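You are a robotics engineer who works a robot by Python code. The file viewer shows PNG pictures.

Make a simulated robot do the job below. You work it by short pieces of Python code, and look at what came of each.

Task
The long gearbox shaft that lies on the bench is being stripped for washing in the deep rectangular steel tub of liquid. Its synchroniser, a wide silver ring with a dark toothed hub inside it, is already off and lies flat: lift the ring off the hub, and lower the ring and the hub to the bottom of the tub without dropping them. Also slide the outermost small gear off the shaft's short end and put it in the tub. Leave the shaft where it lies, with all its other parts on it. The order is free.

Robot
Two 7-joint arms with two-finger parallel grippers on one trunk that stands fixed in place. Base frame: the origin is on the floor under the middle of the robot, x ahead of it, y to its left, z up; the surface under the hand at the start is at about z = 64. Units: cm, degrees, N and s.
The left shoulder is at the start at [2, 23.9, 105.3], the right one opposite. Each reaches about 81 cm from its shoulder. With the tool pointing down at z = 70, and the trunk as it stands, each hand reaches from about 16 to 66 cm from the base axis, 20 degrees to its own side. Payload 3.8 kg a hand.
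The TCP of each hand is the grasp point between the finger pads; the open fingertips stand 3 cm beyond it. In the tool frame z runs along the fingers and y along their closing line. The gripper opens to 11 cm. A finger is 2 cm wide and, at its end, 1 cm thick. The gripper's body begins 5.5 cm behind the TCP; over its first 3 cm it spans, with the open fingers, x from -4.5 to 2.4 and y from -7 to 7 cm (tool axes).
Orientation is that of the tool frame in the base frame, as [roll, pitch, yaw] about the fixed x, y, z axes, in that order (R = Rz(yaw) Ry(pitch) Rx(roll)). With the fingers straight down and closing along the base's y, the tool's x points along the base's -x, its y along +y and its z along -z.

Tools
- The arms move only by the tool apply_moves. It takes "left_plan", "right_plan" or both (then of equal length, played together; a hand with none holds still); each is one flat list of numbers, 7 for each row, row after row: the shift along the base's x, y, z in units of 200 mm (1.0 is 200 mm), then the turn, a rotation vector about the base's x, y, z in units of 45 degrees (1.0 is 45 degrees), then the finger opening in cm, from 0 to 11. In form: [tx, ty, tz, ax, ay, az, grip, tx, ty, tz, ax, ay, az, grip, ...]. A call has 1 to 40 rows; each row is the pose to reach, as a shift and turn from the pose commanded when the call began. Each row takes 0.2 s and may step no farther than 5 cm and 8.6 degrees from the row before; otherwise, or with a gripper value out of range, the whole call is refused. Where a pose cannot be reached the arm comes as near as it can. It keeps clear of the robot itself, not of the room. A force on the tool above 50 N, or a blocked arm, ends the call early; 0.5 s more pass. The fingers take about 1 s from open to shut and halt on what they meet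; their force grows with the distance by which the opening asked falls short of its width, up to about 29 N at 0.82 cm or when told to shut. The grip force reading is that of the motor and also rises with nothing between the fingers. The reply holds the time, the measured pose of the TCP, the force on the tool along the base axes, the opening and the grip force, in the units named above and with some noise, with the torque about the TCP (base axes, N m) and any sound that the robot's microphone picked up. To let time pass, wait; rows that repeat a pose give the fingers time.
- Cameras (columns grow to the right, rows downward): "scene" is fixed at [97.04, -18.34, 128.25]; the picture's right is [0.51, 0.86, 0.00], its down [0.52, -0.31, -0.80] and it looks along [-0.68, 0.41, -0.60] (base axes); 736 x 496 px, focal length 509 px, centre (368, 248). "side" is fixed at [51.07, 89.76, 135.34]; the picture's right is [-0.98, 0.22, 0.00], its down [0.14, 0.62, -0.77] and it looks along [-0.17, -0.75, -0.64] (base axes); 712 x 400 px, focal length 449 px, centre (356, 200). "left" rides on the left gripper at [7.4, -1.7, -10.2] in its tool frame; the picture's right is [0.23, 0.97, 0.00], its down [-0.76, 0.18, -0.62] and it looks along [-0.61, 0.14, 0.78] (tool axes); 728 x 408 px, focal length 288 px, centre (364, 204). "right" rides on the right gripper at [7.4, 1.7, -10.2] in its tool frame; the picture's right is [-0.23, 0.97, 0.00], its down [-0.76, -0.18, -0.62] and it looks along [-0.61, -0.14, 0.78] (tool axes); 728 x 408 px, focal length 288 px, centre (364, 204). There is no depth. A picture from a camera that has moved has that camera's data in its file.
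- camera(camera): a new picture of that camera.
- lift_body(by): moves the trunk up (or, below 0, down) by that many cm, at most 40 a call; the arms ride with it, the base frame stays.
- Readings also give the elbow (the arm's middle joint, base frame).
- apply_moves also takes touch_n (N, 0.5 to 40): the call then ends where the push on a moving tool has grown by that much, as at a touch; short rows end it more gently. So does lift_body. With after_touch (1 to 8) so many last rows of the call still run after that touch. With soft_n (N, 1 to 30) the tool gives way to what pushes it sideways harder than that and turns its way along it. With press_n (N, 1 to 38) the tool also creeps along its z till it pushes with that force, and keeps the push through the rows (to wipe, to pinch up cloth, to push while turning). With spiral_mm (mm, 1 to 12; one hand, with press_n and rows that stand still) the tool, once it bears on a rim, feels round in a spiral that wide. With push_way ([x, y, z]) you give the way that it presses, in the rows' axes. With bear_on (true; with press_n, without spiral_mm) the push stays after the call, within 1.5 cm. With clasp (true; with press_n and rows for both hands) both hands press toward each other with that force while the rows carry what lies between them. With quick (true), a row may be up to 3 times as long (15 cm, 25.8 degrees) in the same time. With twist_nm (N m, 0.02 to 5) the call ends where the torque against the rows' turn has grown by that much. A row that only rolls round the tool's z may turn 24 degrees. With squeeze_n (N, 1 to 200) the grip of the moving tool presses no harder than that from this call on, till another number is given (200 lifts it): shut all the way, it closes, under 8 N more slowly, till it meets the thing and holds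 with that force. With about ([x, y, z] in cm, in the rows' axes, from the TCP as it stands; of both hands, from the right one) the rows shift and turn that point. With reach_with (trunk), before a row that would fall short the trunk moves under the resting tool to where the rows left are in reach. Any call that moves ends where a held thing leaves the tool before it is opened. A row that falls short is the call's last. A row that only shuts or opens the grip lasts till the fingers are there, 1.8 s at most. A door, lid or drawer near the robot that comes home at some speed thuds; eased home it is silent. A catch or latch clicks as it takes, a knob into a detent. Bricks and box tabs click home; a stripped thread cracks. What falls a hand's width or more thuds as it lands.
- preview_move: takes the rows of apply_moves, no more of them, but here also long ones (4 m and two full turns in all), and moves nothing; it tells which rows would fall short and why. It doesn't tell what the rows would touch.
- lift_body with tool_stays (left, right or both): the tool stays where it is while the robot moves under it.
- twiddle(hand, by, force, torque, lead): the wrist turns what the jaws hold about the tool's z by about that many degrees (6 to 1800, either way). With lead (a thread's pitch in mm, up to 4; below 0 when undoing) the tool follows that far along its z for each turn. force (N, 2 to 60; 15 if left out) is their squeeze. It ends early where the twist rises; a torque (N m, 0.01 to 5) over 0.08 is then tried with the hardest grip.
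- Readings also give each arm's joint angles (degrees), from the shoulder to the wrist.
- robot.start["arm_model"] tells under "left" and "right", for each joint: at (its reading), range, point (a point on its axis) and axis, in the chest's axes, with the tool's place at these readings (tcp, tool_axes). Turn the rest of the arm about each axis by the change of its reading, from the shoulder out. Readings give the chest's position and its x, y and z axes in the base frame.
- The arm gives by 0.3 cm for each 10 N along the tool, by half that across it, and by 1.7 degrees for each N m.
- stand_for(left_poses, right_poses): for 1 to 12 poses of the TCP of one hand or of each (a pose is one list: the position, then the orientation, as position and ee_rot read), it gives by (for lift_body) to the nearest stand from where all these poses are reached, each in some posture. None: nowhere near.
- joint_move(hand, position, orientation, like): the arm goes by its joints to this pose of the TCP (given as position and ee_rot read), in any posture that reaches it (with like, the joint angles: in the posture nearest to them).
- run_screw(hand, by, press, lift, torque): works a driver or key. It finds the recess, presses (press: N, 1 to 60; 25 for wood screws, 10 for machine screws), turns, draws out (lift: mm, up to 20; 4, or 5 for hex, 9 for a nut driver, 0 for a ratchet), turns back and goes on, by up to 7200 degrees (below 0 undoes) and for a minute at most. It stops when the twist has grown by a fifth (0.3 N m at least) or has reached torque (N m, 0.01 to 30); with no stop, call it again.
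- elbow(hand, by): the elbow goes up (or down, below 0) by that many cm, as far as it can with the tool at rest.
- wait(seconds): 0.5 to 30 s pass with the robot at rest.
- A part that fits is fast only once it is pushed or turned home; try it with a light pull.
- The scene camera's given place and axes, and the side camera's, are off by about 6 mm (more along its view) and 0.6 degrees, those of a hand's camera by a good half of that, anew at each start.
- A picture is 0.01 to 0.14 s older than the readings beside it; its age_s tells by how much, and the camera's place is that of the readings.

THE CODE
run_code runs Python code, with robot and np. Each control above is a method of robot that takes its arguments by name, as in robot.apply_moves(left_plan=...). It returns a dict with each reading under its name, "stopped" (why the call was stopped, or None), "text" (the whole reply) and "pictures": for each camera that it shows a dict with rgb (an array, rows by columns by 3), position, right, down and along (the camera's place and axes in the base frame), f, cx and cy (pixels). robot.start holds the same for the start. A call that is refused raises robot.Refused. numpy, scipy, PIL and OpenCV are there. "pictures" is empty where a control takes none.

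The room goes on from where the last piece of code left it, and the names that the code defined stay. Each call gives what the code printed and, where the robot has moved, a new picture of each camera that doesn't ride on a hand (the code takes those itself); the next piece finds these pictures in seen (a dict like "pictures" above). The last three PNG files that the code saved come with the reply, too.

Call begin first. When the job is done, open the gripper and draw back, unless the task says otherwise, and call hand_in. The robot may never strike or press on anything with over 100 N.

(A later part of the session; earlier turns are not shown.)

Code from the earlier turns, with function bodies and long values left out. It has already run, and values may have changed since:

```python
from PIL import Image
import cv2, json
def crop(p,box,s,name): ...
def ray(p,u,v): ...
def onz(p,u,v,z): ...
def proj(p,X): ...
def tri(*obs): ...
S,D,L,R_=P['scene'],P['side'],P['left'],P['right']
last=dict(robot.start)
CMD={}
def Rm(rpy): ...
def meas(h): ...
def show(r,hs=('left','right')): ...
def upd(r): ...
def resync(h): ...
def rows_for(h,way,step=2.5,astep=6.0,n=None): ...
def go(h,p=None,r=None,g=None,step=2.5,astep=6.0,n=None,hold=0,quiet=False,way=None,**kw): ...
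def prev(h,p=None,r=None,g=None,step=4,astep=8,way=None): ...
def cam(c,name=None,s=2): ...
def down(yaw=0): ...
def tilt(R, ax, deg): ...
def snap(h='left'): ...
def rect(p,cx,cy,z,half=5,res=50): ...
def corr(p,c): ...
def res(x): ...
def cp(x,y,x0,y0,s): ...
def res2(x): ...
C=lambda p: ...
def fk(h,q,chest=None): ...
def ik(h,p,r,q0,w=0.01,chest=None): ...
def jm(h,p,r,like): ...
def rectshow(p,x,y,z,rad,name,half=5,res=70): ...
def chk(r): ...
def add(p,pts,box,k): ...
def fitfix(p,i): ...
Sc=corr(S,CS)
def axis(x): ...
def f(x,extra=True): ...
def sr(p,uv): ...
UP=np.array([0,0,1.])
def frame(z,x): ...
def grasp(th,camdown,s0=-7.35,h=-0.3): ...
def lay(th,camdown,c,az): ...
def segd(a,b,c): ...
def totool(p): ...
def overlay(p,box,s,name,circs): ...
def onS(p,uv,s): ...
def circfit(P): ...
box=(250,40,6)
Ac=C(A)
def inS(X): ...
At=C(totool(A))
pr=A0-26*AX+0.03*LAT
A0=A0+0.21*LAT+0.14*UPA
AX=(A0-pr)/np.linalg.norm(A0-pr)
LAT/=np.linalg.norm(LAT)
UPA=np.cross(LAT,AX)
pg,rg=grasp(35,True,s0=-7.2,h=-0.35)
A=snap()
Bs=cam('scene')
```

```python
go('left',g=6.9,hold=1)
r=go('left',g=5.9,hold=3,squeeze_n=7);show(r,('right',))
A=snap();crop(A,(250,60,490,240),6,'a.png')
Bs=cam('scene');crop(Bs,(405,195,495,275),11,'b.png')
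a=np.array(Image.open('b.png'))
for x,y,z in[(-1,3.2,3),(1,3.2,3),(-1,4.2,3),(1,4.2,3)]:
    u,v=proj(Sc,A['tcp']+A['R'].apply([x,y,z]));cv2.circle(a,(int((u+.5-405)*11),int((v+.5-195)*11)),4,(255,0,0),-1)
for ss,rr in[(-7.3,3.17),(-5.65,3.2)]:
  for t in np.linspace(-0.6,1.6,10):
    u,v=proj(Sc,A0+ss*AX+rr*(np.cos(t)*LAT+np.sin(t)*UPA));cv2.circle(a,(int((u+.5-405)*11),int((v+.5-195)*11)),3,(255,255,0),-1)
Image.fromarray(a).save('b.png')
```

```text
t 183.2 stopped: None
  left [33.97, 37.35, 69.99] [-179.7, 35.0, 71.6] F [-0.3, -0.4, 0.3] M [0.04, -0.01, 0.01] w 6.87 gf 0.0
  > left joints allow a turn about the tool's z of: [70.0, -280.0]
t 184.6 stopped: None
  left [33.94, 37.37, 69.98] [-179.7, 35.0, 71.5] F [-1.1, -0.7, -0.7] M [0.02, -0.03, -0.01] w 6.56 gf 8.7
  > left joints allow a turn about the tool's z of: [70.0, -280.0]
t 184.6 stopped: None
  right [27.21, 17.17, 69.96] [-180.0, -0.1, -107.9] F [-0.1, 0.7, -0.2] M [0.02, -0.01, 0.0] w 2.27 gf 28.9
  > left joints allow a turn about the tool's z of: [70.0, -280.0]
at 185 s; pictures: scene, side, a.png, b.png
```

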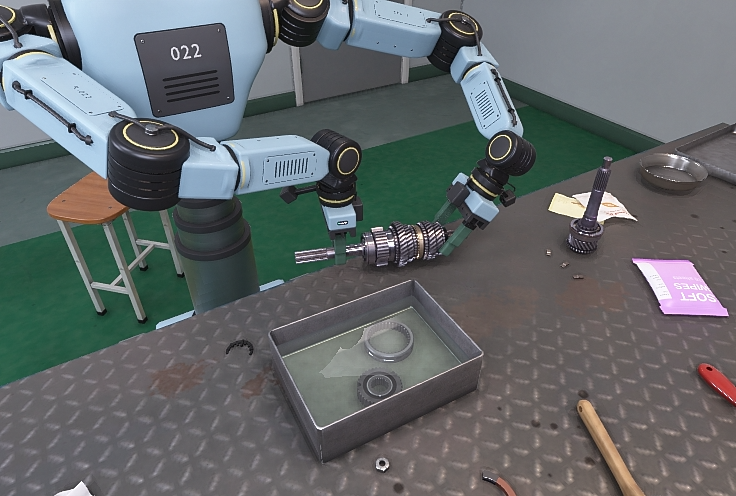

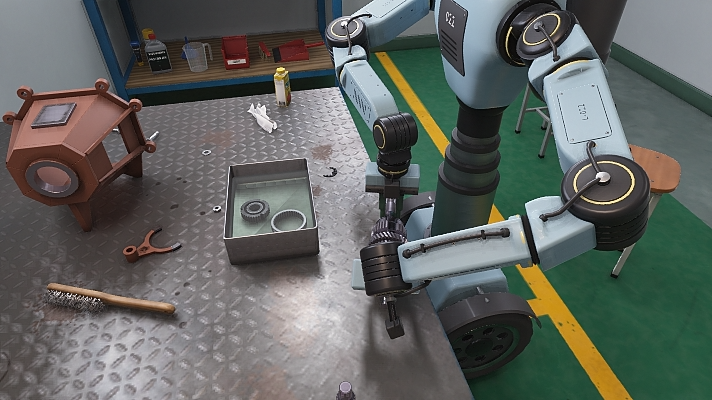

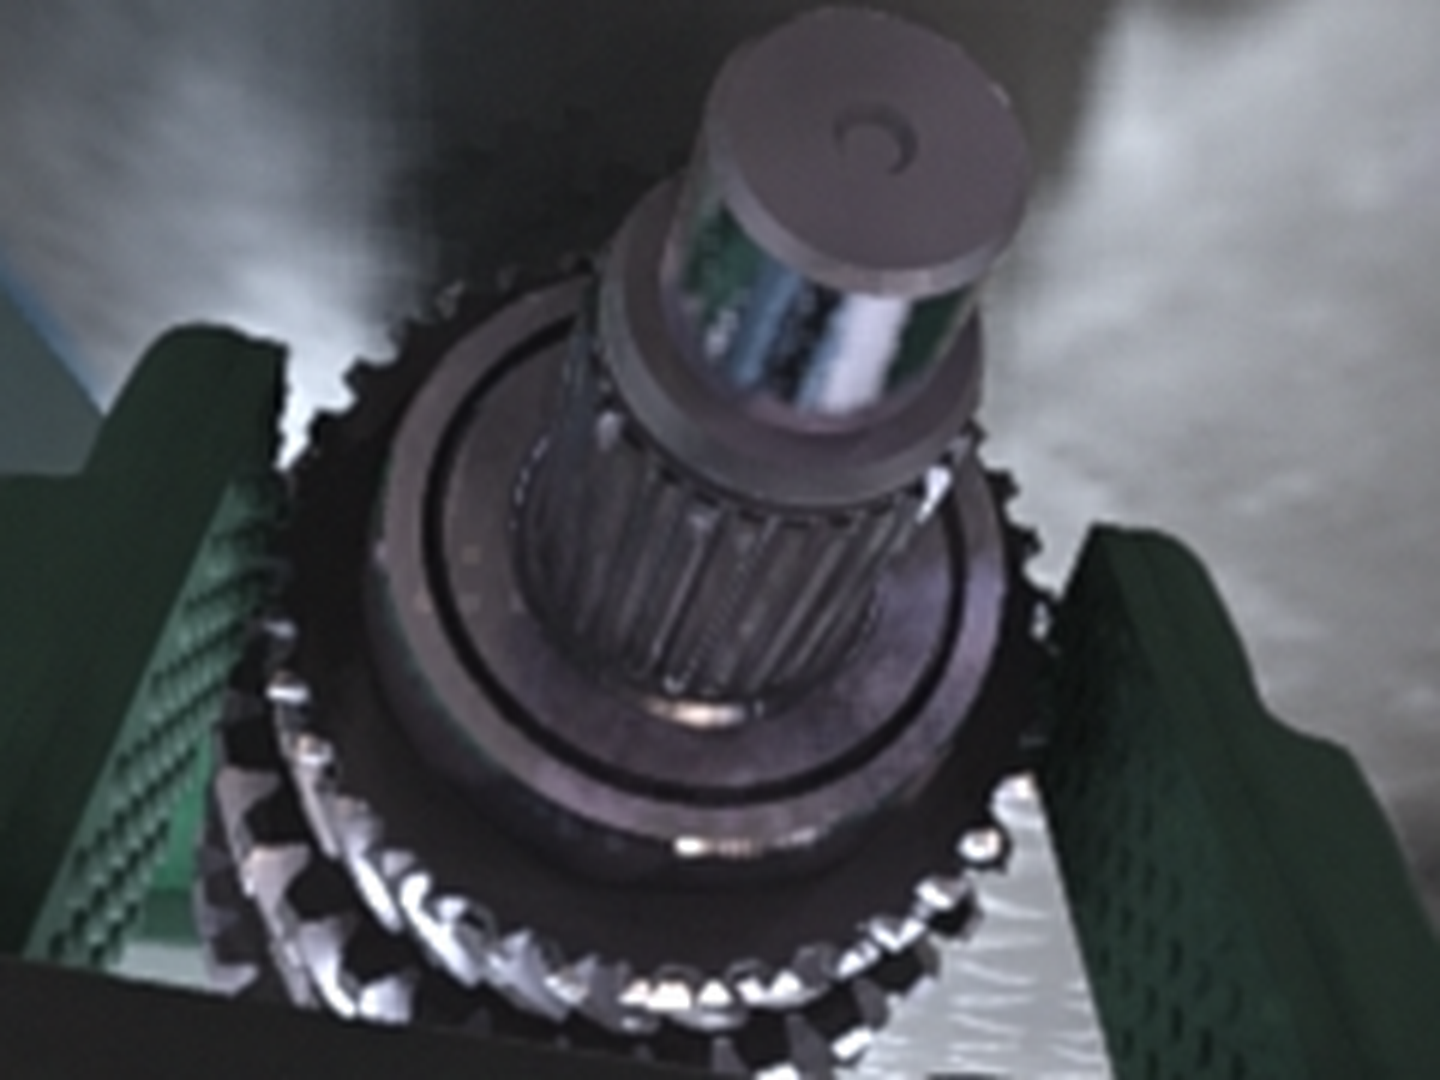

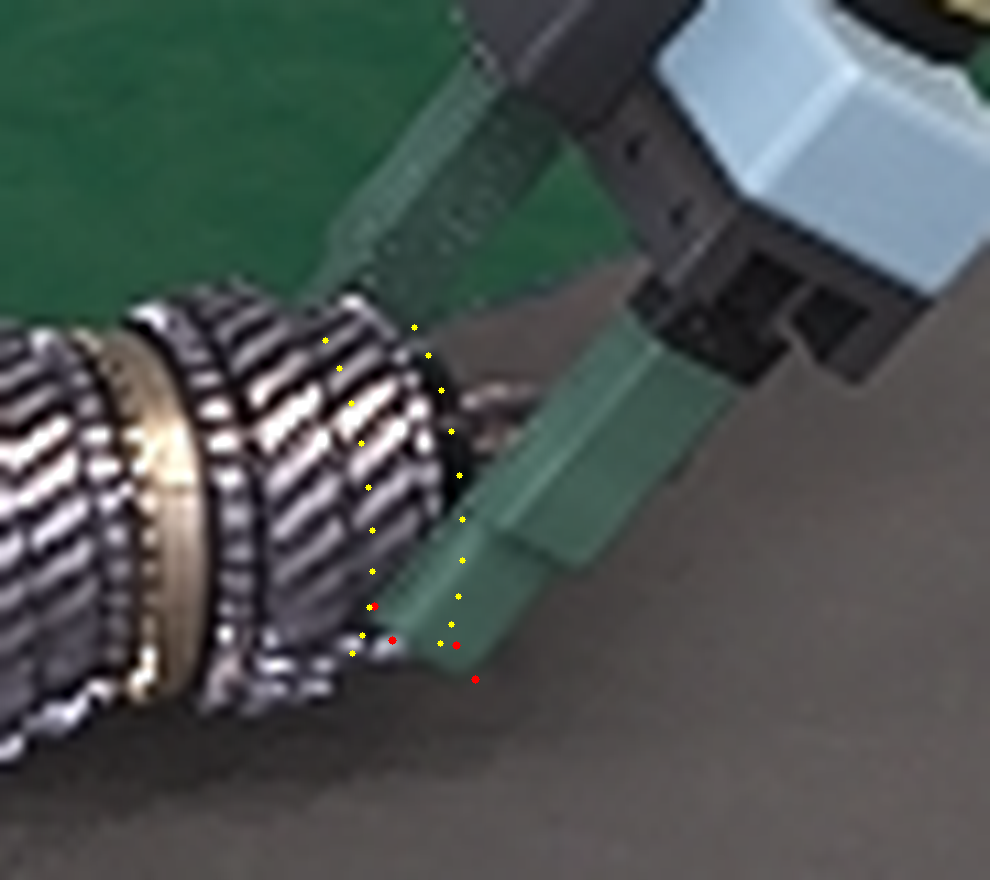

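```python
def both(r):
    for h in('left','right'):
        F=np.array(r[h+'_ft_force']);M=np.array(r[h+'_moment'])
        print('  ',h,'pos',inS(r[h+'_position']),'F(ax,lat,up)',np.array([F@AX,F@LAT,F@UPA]),'M',np.array([M@AX,M@LAT,M@UPA]),r[h+'_width'])
    if r['stopped']: print('STOP',r['stopped'])
r=go('left',g=5,hold=3,squeeze_n=200,quiet=True);both(r)
r=go('left',CMD['left'][0]+1.0*AX,step=0.1,hold=3,touch_n=14,quiet=True);both(r)
A=snap();crop(A,(250,60,490,240),6,'a.png')
Bs=cam('scene');crop(Bs,(405,195,495,275),11,'b.png')
```

```text
left pos [-4.67 -0.    1.58] F(ax,lat,up) [-0.35 -0.41  0.5 ] M [ 0.02 -0.01 -0.  ] 6.55
   right pos [-25.95   0.     1.56] F(ax,lat,up) [ 0.98  0.1  -0.3 ] M [-0.    0.   -0.02] 2.27
   left pos [-3.69 -0.13  1.44] F(ax,lat,up) [-0.13 -1.01 -0.1 ] M [ 0.01 -0.03 -0.  ] 6.55
   right pos [-25.95   0.     1.56] F(ax,lat,up) [0.41 0.28 0.1 ] M [-0.    0.02 -0.03] 2.27
at 189 s; pictures: scene, side, a.png, b.png
```

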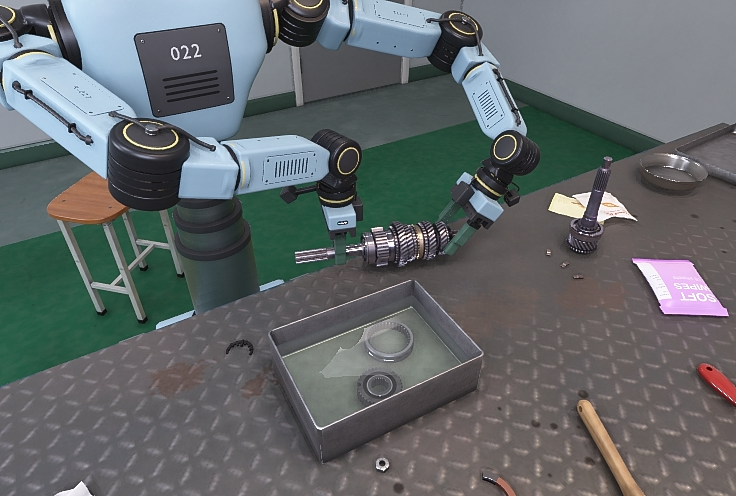

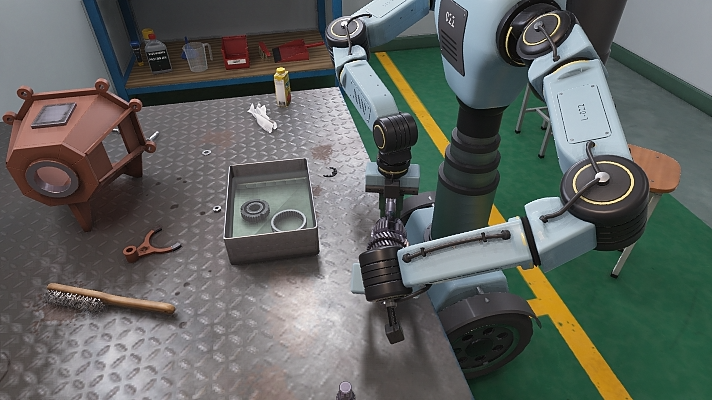

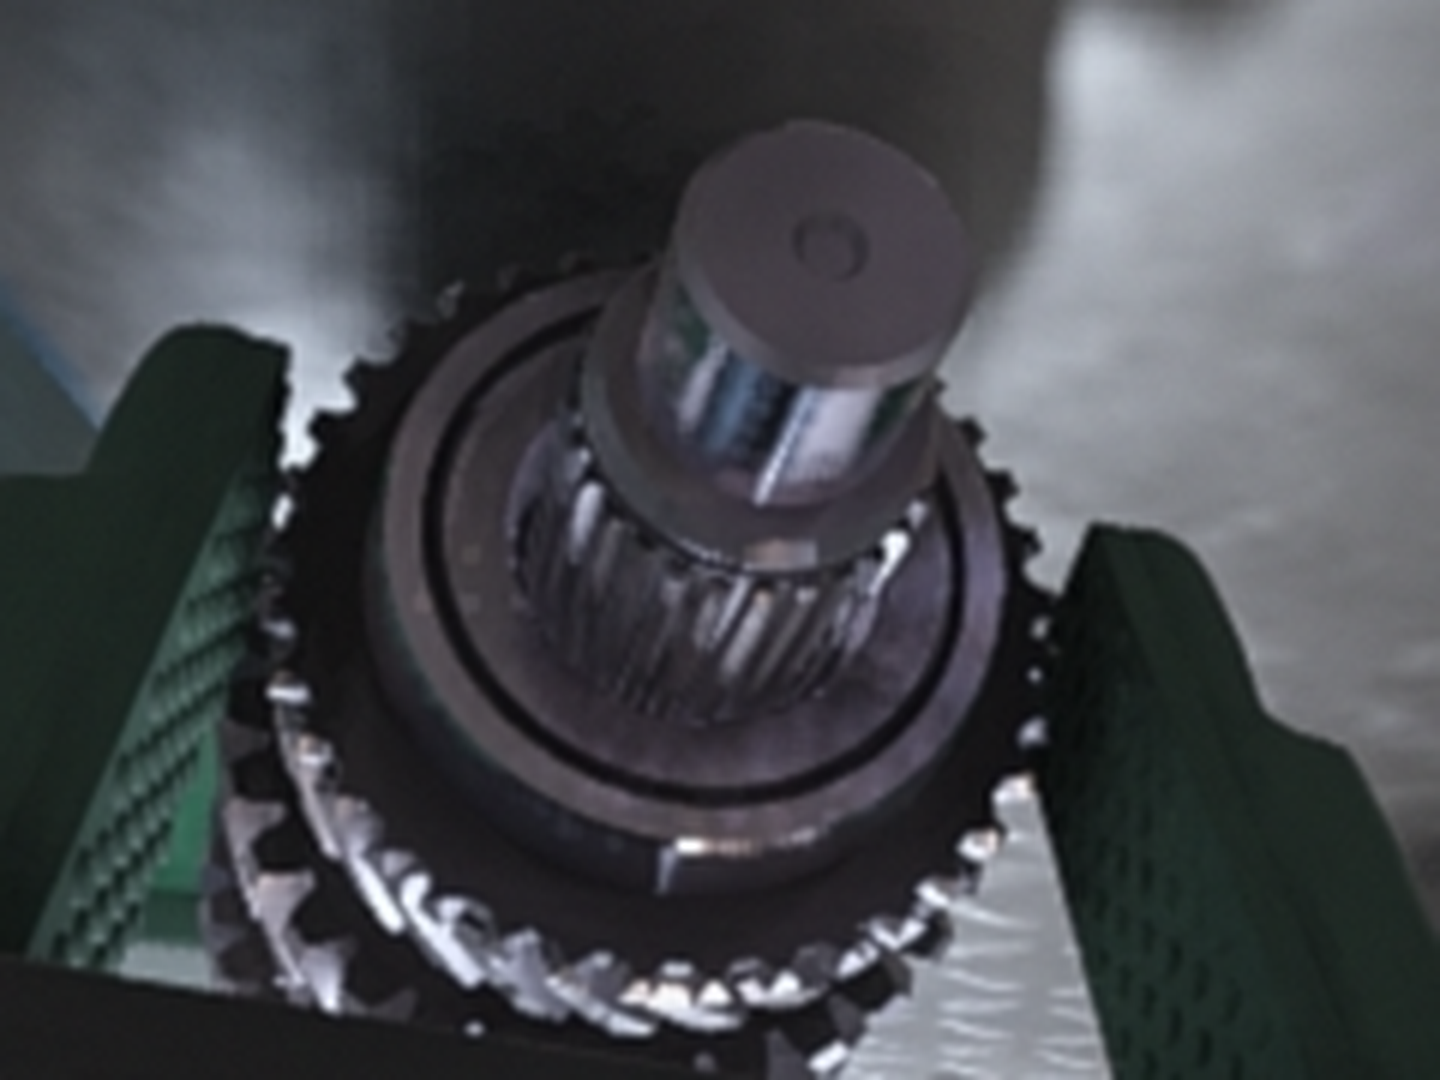

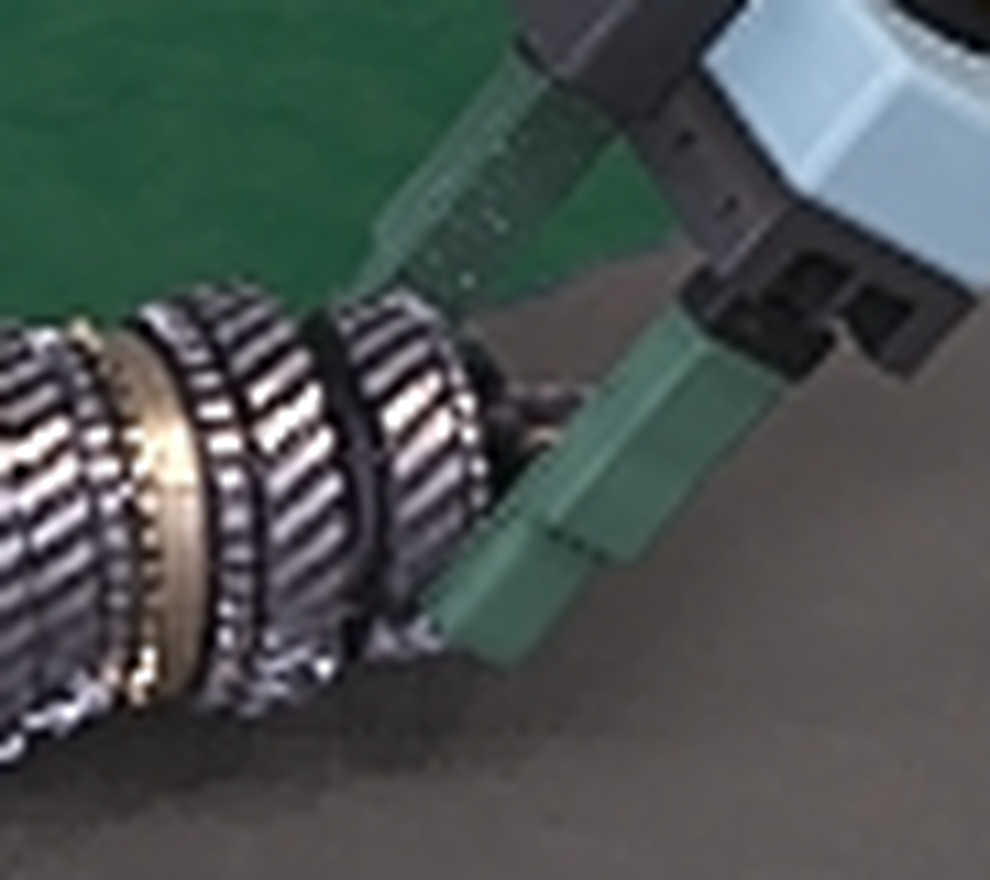

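```python
for i in range(3):
    r=go('left',CMD['left'][0]+1.5*AX+0.03*UPA,step=0.15,hold=3,touch_n=10,quiet=True);both(r)
    F=np.array(r['left_ft_force'])
    if r['stopped'] or np.linalg.norm(F)>8: break
A=snap();crop(A,(250,60,490,240),6,'a.png')
Bs=cam('scene');crop(Bs,(405,150,625,280),6,'b.png')
```

```text
left pos [-2.08 -0.11  1.46] F(ax,lat,up) [ 0.51 -0.7  -0.1 ] M [-0.03 -0.02 -0.02] 6.55
   right pos [-25.95   0.01   1.57] F(ax,lat,up) [ 1.26  0.32 -0.  ] M [-0.04 -0.02  0.03] 2.27
   left pos [-0.7   0.02  1.52] F(ax,lat,up) [-0.22  0.28  0.  ] M [-0.01  0.04  0.02] 6.55
   right pos [-25.96   0.01   1.53] F(ax,lat,up) [-1.74  0.16  0.3 ] M [-0.07  0.04 -0.01] 2.27
   left pos [0.8  0.   1.67] F(ax,lat,up) [-0.73  0.35  0.3 ] M [-0.01  0.08 -0.04] 6.55
   right pos [-25.96   0.01   1.53] F(ax,lat,up) [-1.11 -0.47  0.6 ] M [-0.02  0.06 -0.05] 2.27
at 198 s; pictures: scene, side, a.png, b.png
```

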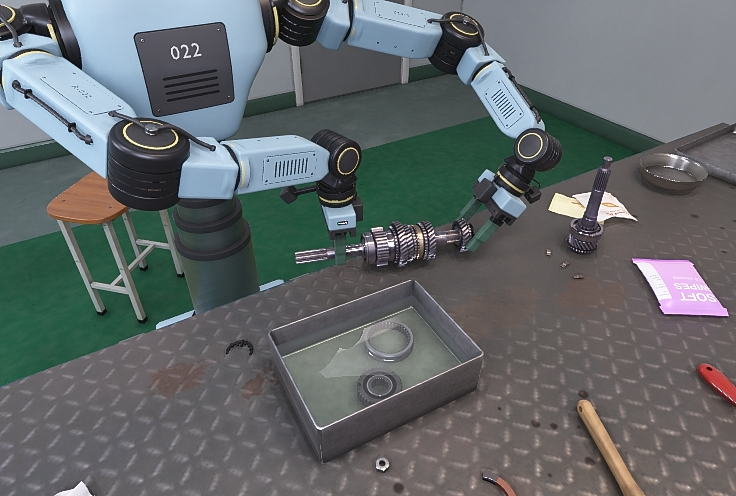

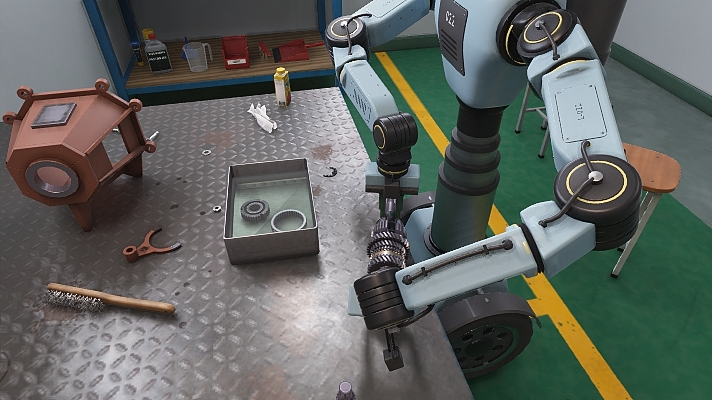

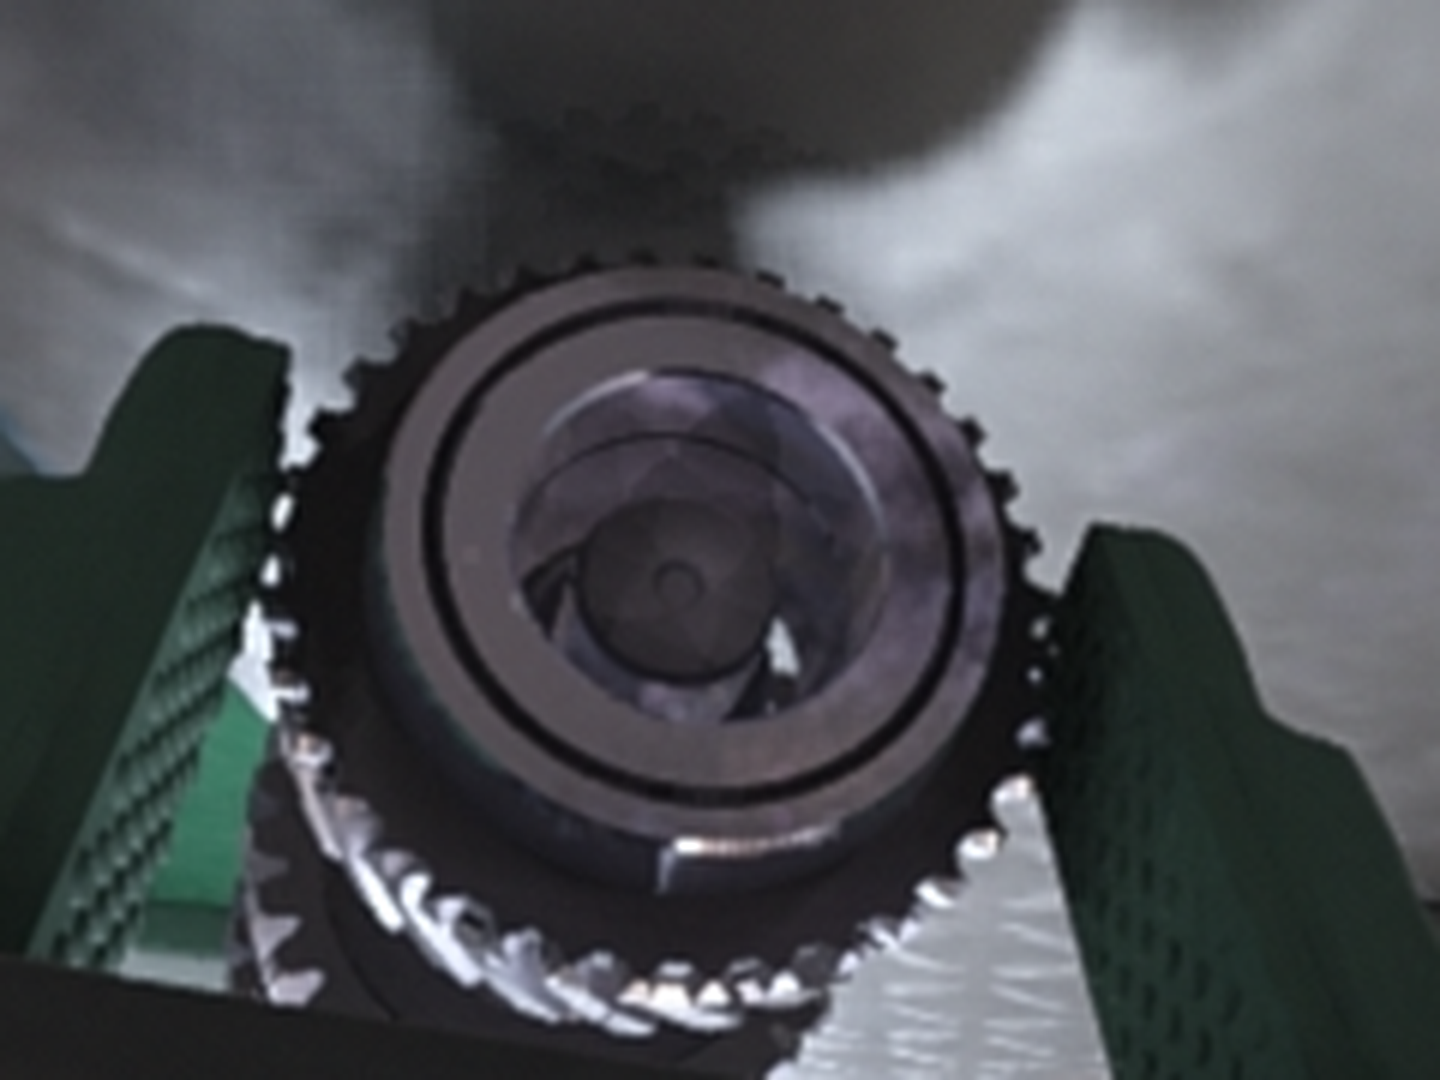

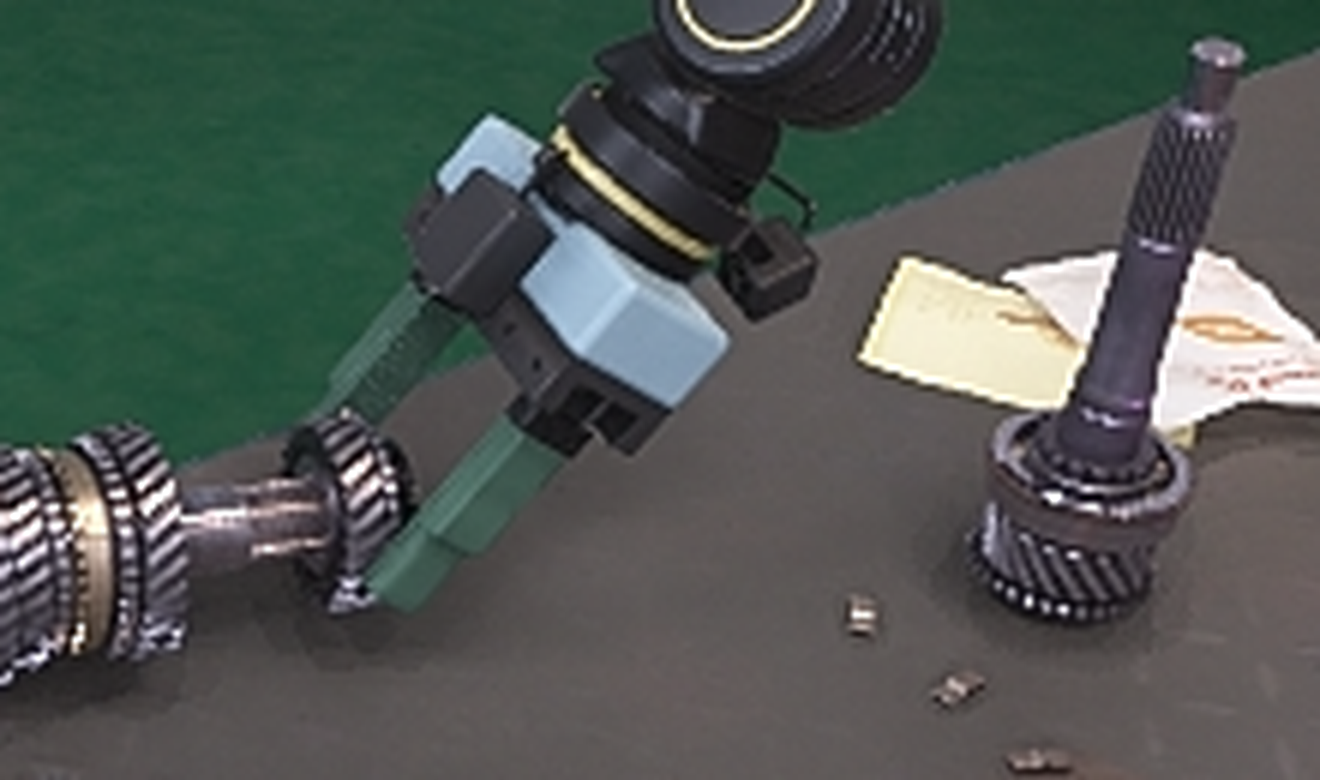

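```python
r=go('left',CMD['left'][0]+2.8*AX,step=0.2,hold=3,touch_n=8,quiet=True);both(r)
A=snap();crop(A,(250,60,490,240),6,'a.png')
Bs=cam('scene');crop(Bs,(405,150,625,280),6,'b.png')
print(last['left_joint angles'])
```

```text
left pos [ 3.54 -0.09  1.53] F(ax,lat,up) [-0.03 -0.09  0.2 ] M [-0.    0.03  0.02] 6.55
   right pos [-25.96   0.01   1.53] F(ax,lat,up) [-1.33  0.44  0.2 ] M [-0.01  0.07 -0.01] 2.27
[48.8, 70.4, -71.5, 72.9, 116.8, -80.2, -116.8]
at 202 s; pictures: scene, side, a.png, b.png
```

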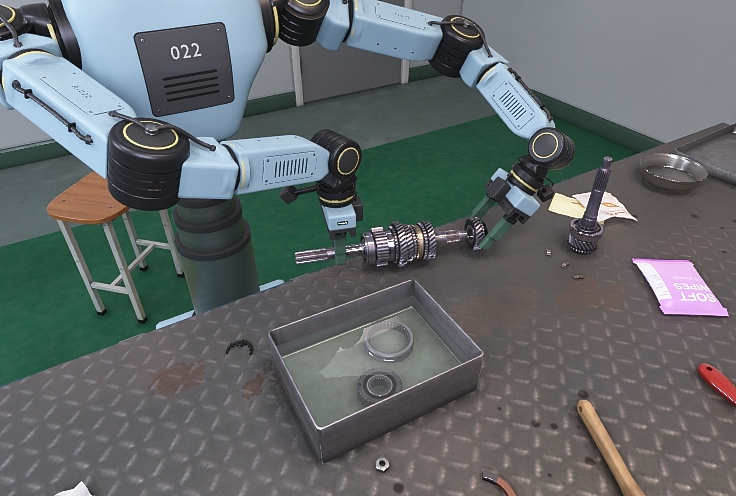

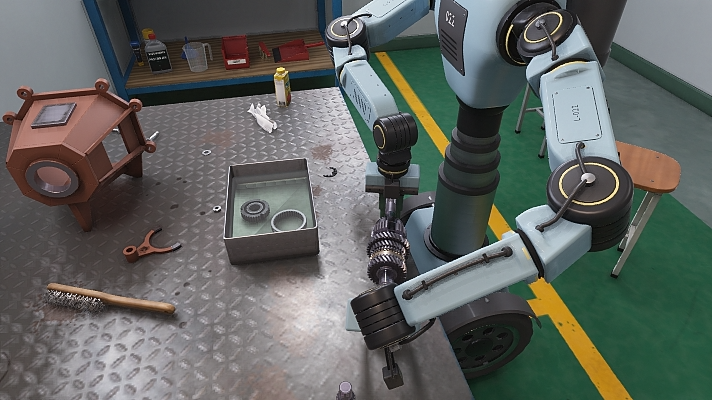

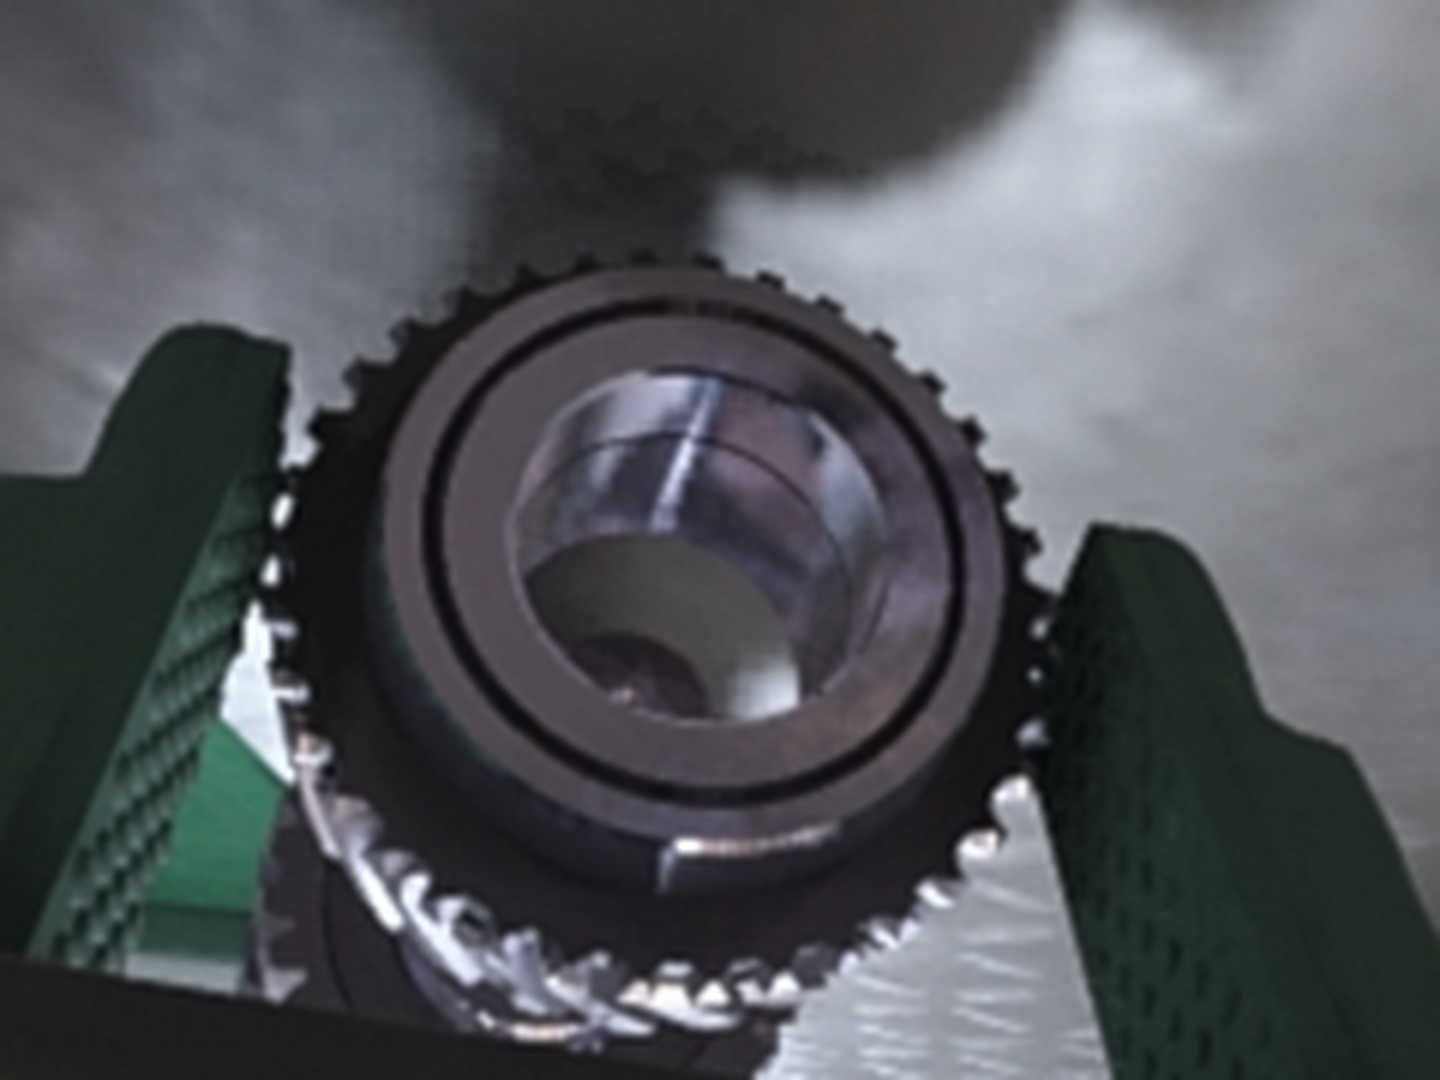

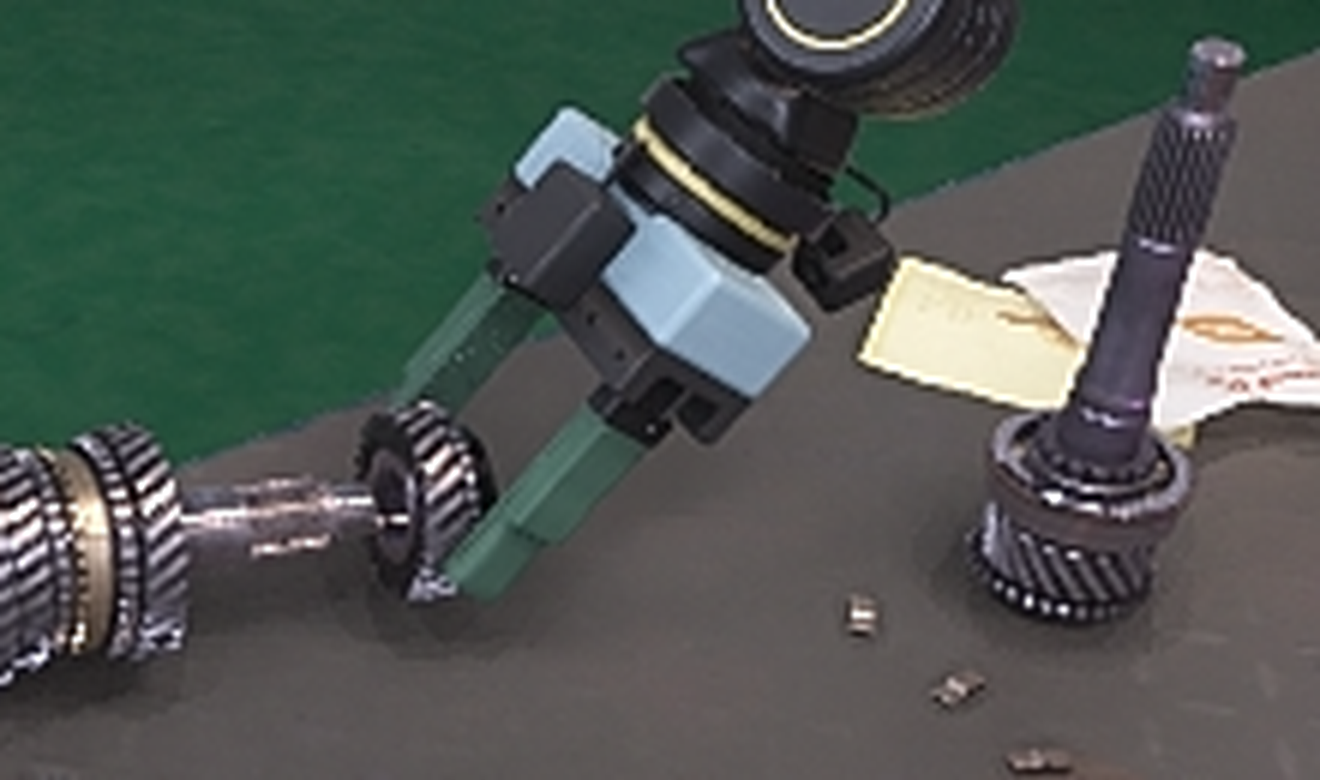

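```python
both(upd(robot.wait(seconds=1.0)))
r=go('left',CMD['left'][0]+0.8*AX,step=0.2,hold=5,touch_n=6,quiet=True);both(r)
r=go('left',CMD['left'][0]+[0,0,0.6],step=0.1,hold=5,touch_n=5,quiet=True);both(r)
Bs=cam('scene');crop(Bs,(405,150,625,280),6,'b.png')
```

```text
left pos [ 3.54 -0.09  1.53] F(ax,lat,up) [ 0.09 -0.03  0.3 ] M [-0.02  0.04  0.  ] 6.55
   right pos [-25.95   0.01   1.53] F(ax,lat,up) [0.06 0.51 0.6 ] M [-0.04  0.08 -0.02] 2.27
   left pos [4.38 0.   1.56] F(ax,lat,up) [ 0.06 -0.13  0.2 ] M [ 0.01  0.07 -0.  ] 6.55
   right pos [-25.95   0.01   1.53] F(ax,lat,up) [0.06 0.19 0.3 ] M [-0.    0.05  0.  ] 2.27
   left pos [ 4.37 -0.03  2.31] F(ax,lat,up) [ 0.09 -0.35 -3.9 ] M [-0.01  0.09  0.02] 6.55
   right pos [-25.95   0.01   1.53] F(ax,lat,up) [-0.47 -0.16  0.1 ] M [-0.07  0.04 -0.02] 2.27
at 208 s; pictures: scene, side, b.png
```

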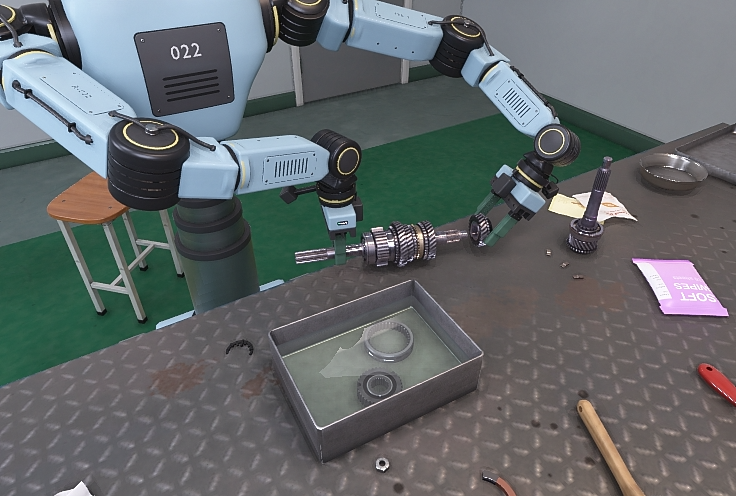

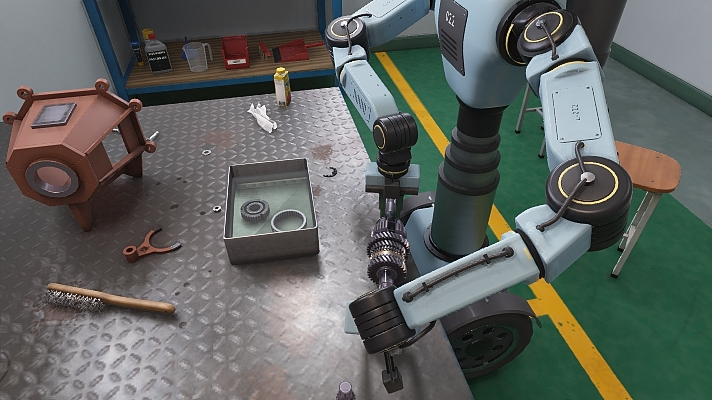

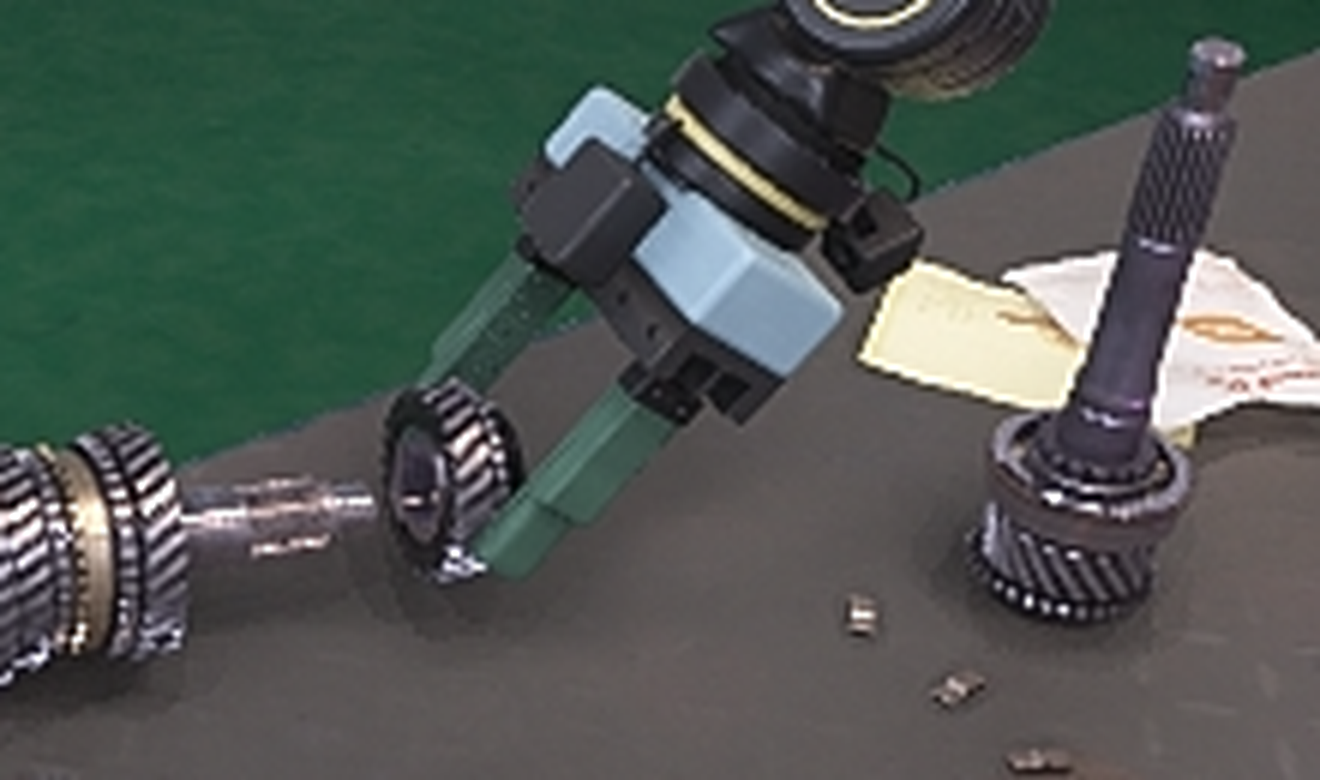

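```python
r=go('left',CMD['left'][0]+[0,0,8],step=0.8,touch_n=8,quiet=True);both(r);chk(r)
chk(go('left',[42,38,82],down(-108.4),step=1.2,astep=3,quiet=True))
both(upd(robot.wait(seconds=1)))
r=go('right',g=1.9,hold=3,squeeze_n=4,quiet=True);both(r)
r=go('right',g=2.6,hold=5,quiet=True);both(r)
upd(robot.wait(seconds=1.5))
s3=cam('scene')
Image.fromarray(np.vstack([np.array(crop(S,(285,205,485,280),7,'b.png')),np.array(crop(s3,(285,205,485,280),7,'b.png'))])).save('b.png')
B=snap('right');crop(B,(280,60,460,240),5,'a.png')
```

```text
left pos [ 4.33 -0.11 10.32] F(ax,lat,up) [-0.03  0.22 -4.9 ] M [0.01 0.09 0.06] 6.55
   right pos [-25.95   0.01   1.53] F(ax,lat,up) [-0.25 -0.44  0.2 ] M [-0.05  0.05  0.  ] 2.27
   left pos [-1.42  7.31 13.48] F(ax,lat,up) [-0.6   0.73 -3.6 ] M [-0.03  0.06 -0.01] 6.55
   right pos [-25.95   0.02   1.53] F(ax,lat,up) [-0.06 -0.82 -0.2 ] M [-0.06  0.03  0.03] 2.27
   left pos [-1.41  7.3  13.48] F(ax,lat,up) [ 0.35  0.1  -3.9 ] M [0.04 0.04 0.02] 6.55
   right pos [-25.94   0.02   1.56] F(ax,lat,up) [-0.54 -0.35  0.2 ] M [0.01 0.02 0.08] 2.27
   left pos [-1.41  7.3  13.47] F(ax,lat,up) [-0.28 -0.54 -4.7 ] M [ 0.01  0.02 -0.02] 6.55
   right pos [-25.93   0.02   1.55] F(ax,lat,up) [-0.22  0.28 -0.4 ] M [-0.    0.   -0.04] 2.6
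at 219 s; pictures: scene, side, b.png, a.png
```

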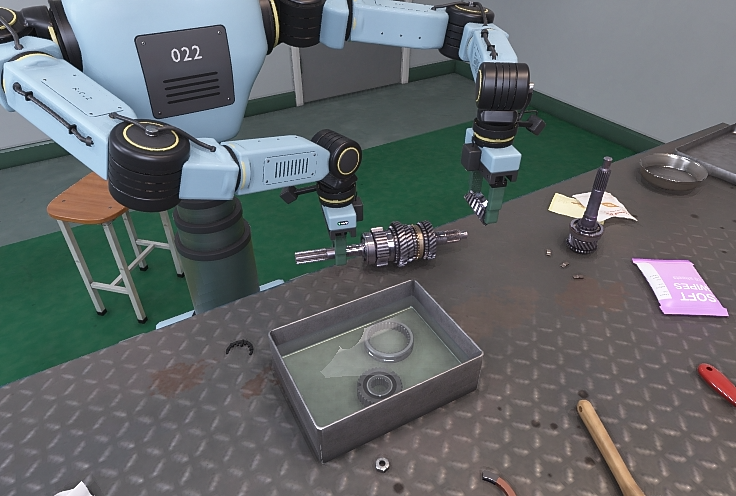

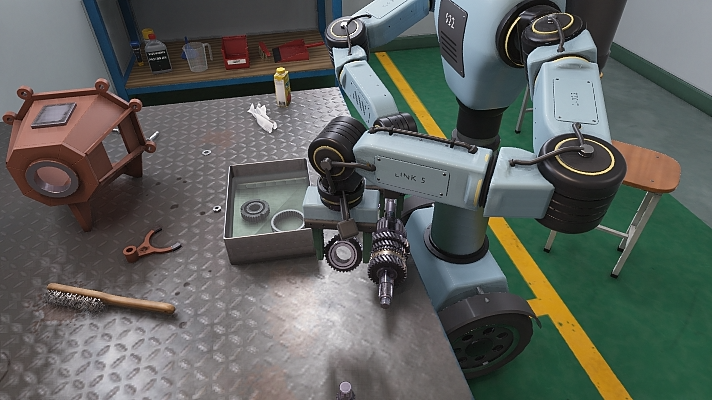

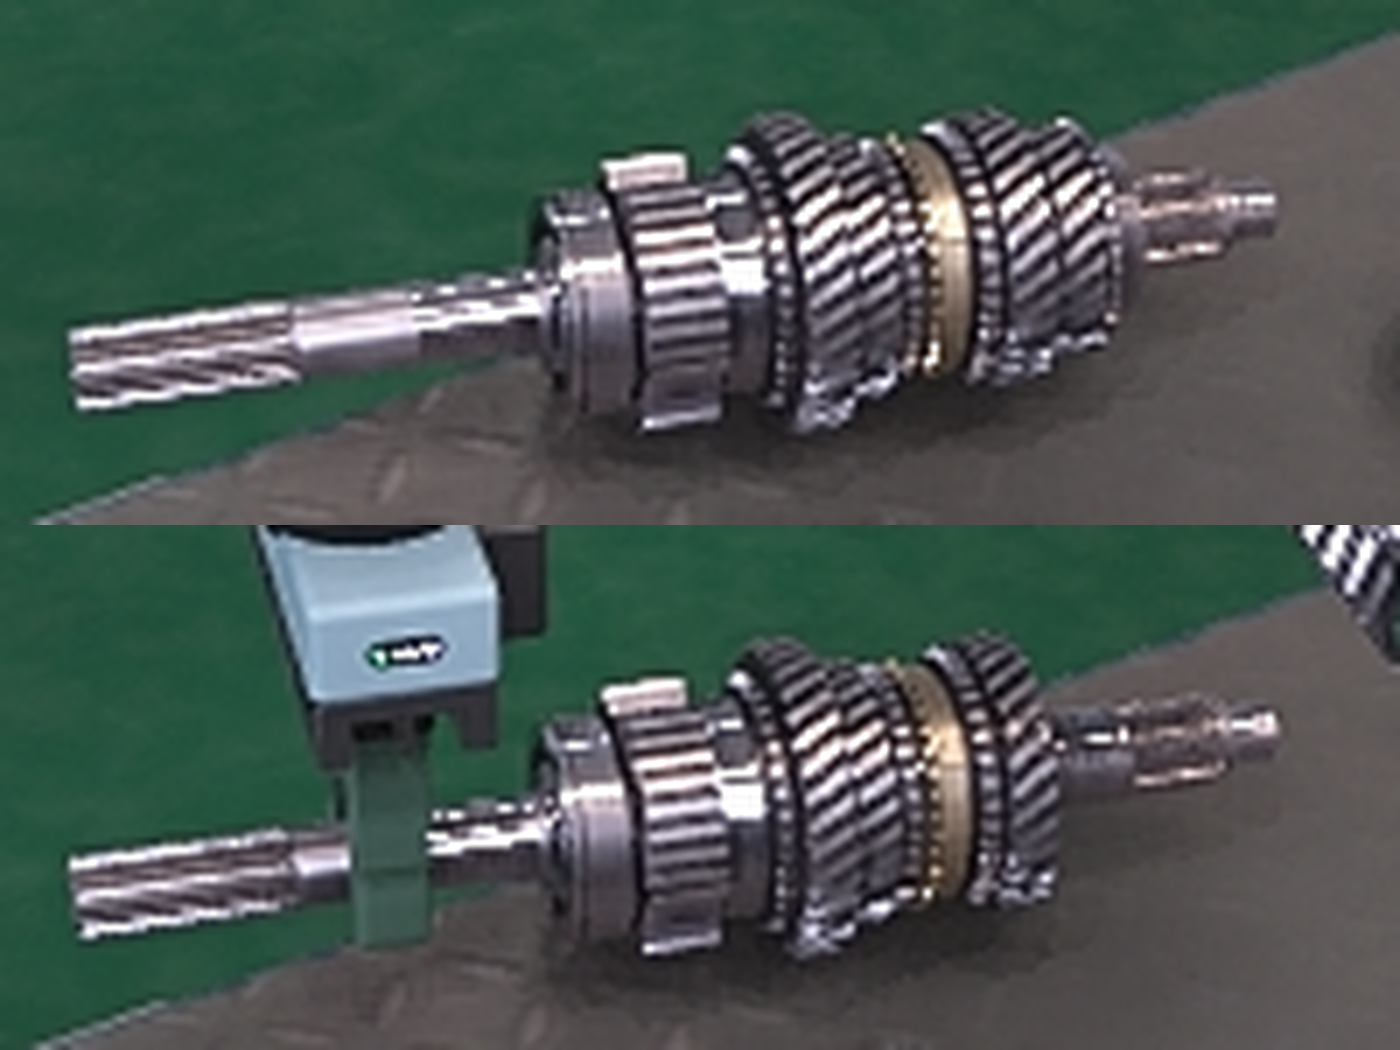

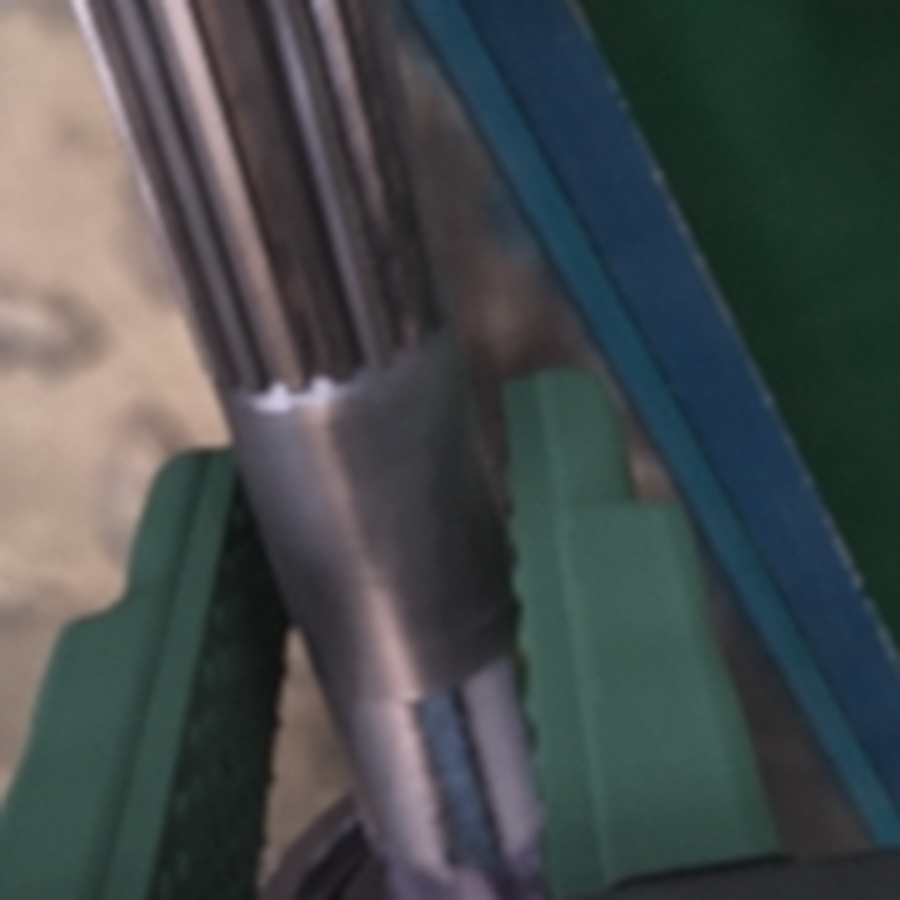

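```python
chk(go('right',g=6,hold=2,quiet=True,squeeze_n=200))
chk(go('right',CMD['right'][0]+[0,0,10],step=1.2,quiet=True))
chk(go('right',[30,-5,88],down(40),quiet=True))
chk(go('right',[32,-24,92],down(0),g=11,quiet=True))
pl,rl=lay(35,True,(52,46),62);print(pl,rl.as_euler('xyz',degrees=True))
prev('left',way=[(pl+[0,0,10],rl,None),(pl,None,None)])
chk(go('left',pl+[0,0,11],rl,step=1.2,astep=3,quiet=True))
r=go('left',pl+[0,0,4],step=0.8,hold=3,touch_n=5)
print(last['left_joint angles'],last['left_elbow'])
A=snap();crop(A,(250,60,490,240),5,'a.png')
```

```text
[51.26 44.6  66.71] [180. -55.  62.]
every row is in reach
t 234.4 stopped: None
  left [51.07, 44.58, 70.72] [179.8, -54.8, 62.2] F [-0.6, 0.2, -3.8] M [-0.05, 0.01, -0.01] w 6.55 gf 28.6
  > left joints allow a turn about the tool's z of: [130.0, -310.0]
[61.9, 50.3, -92.4, 88.2, 19.1, -87.1, -62.3] [21.96, 46.83, 94.5]
at 234 s; pictures: scene, side, a.png
```

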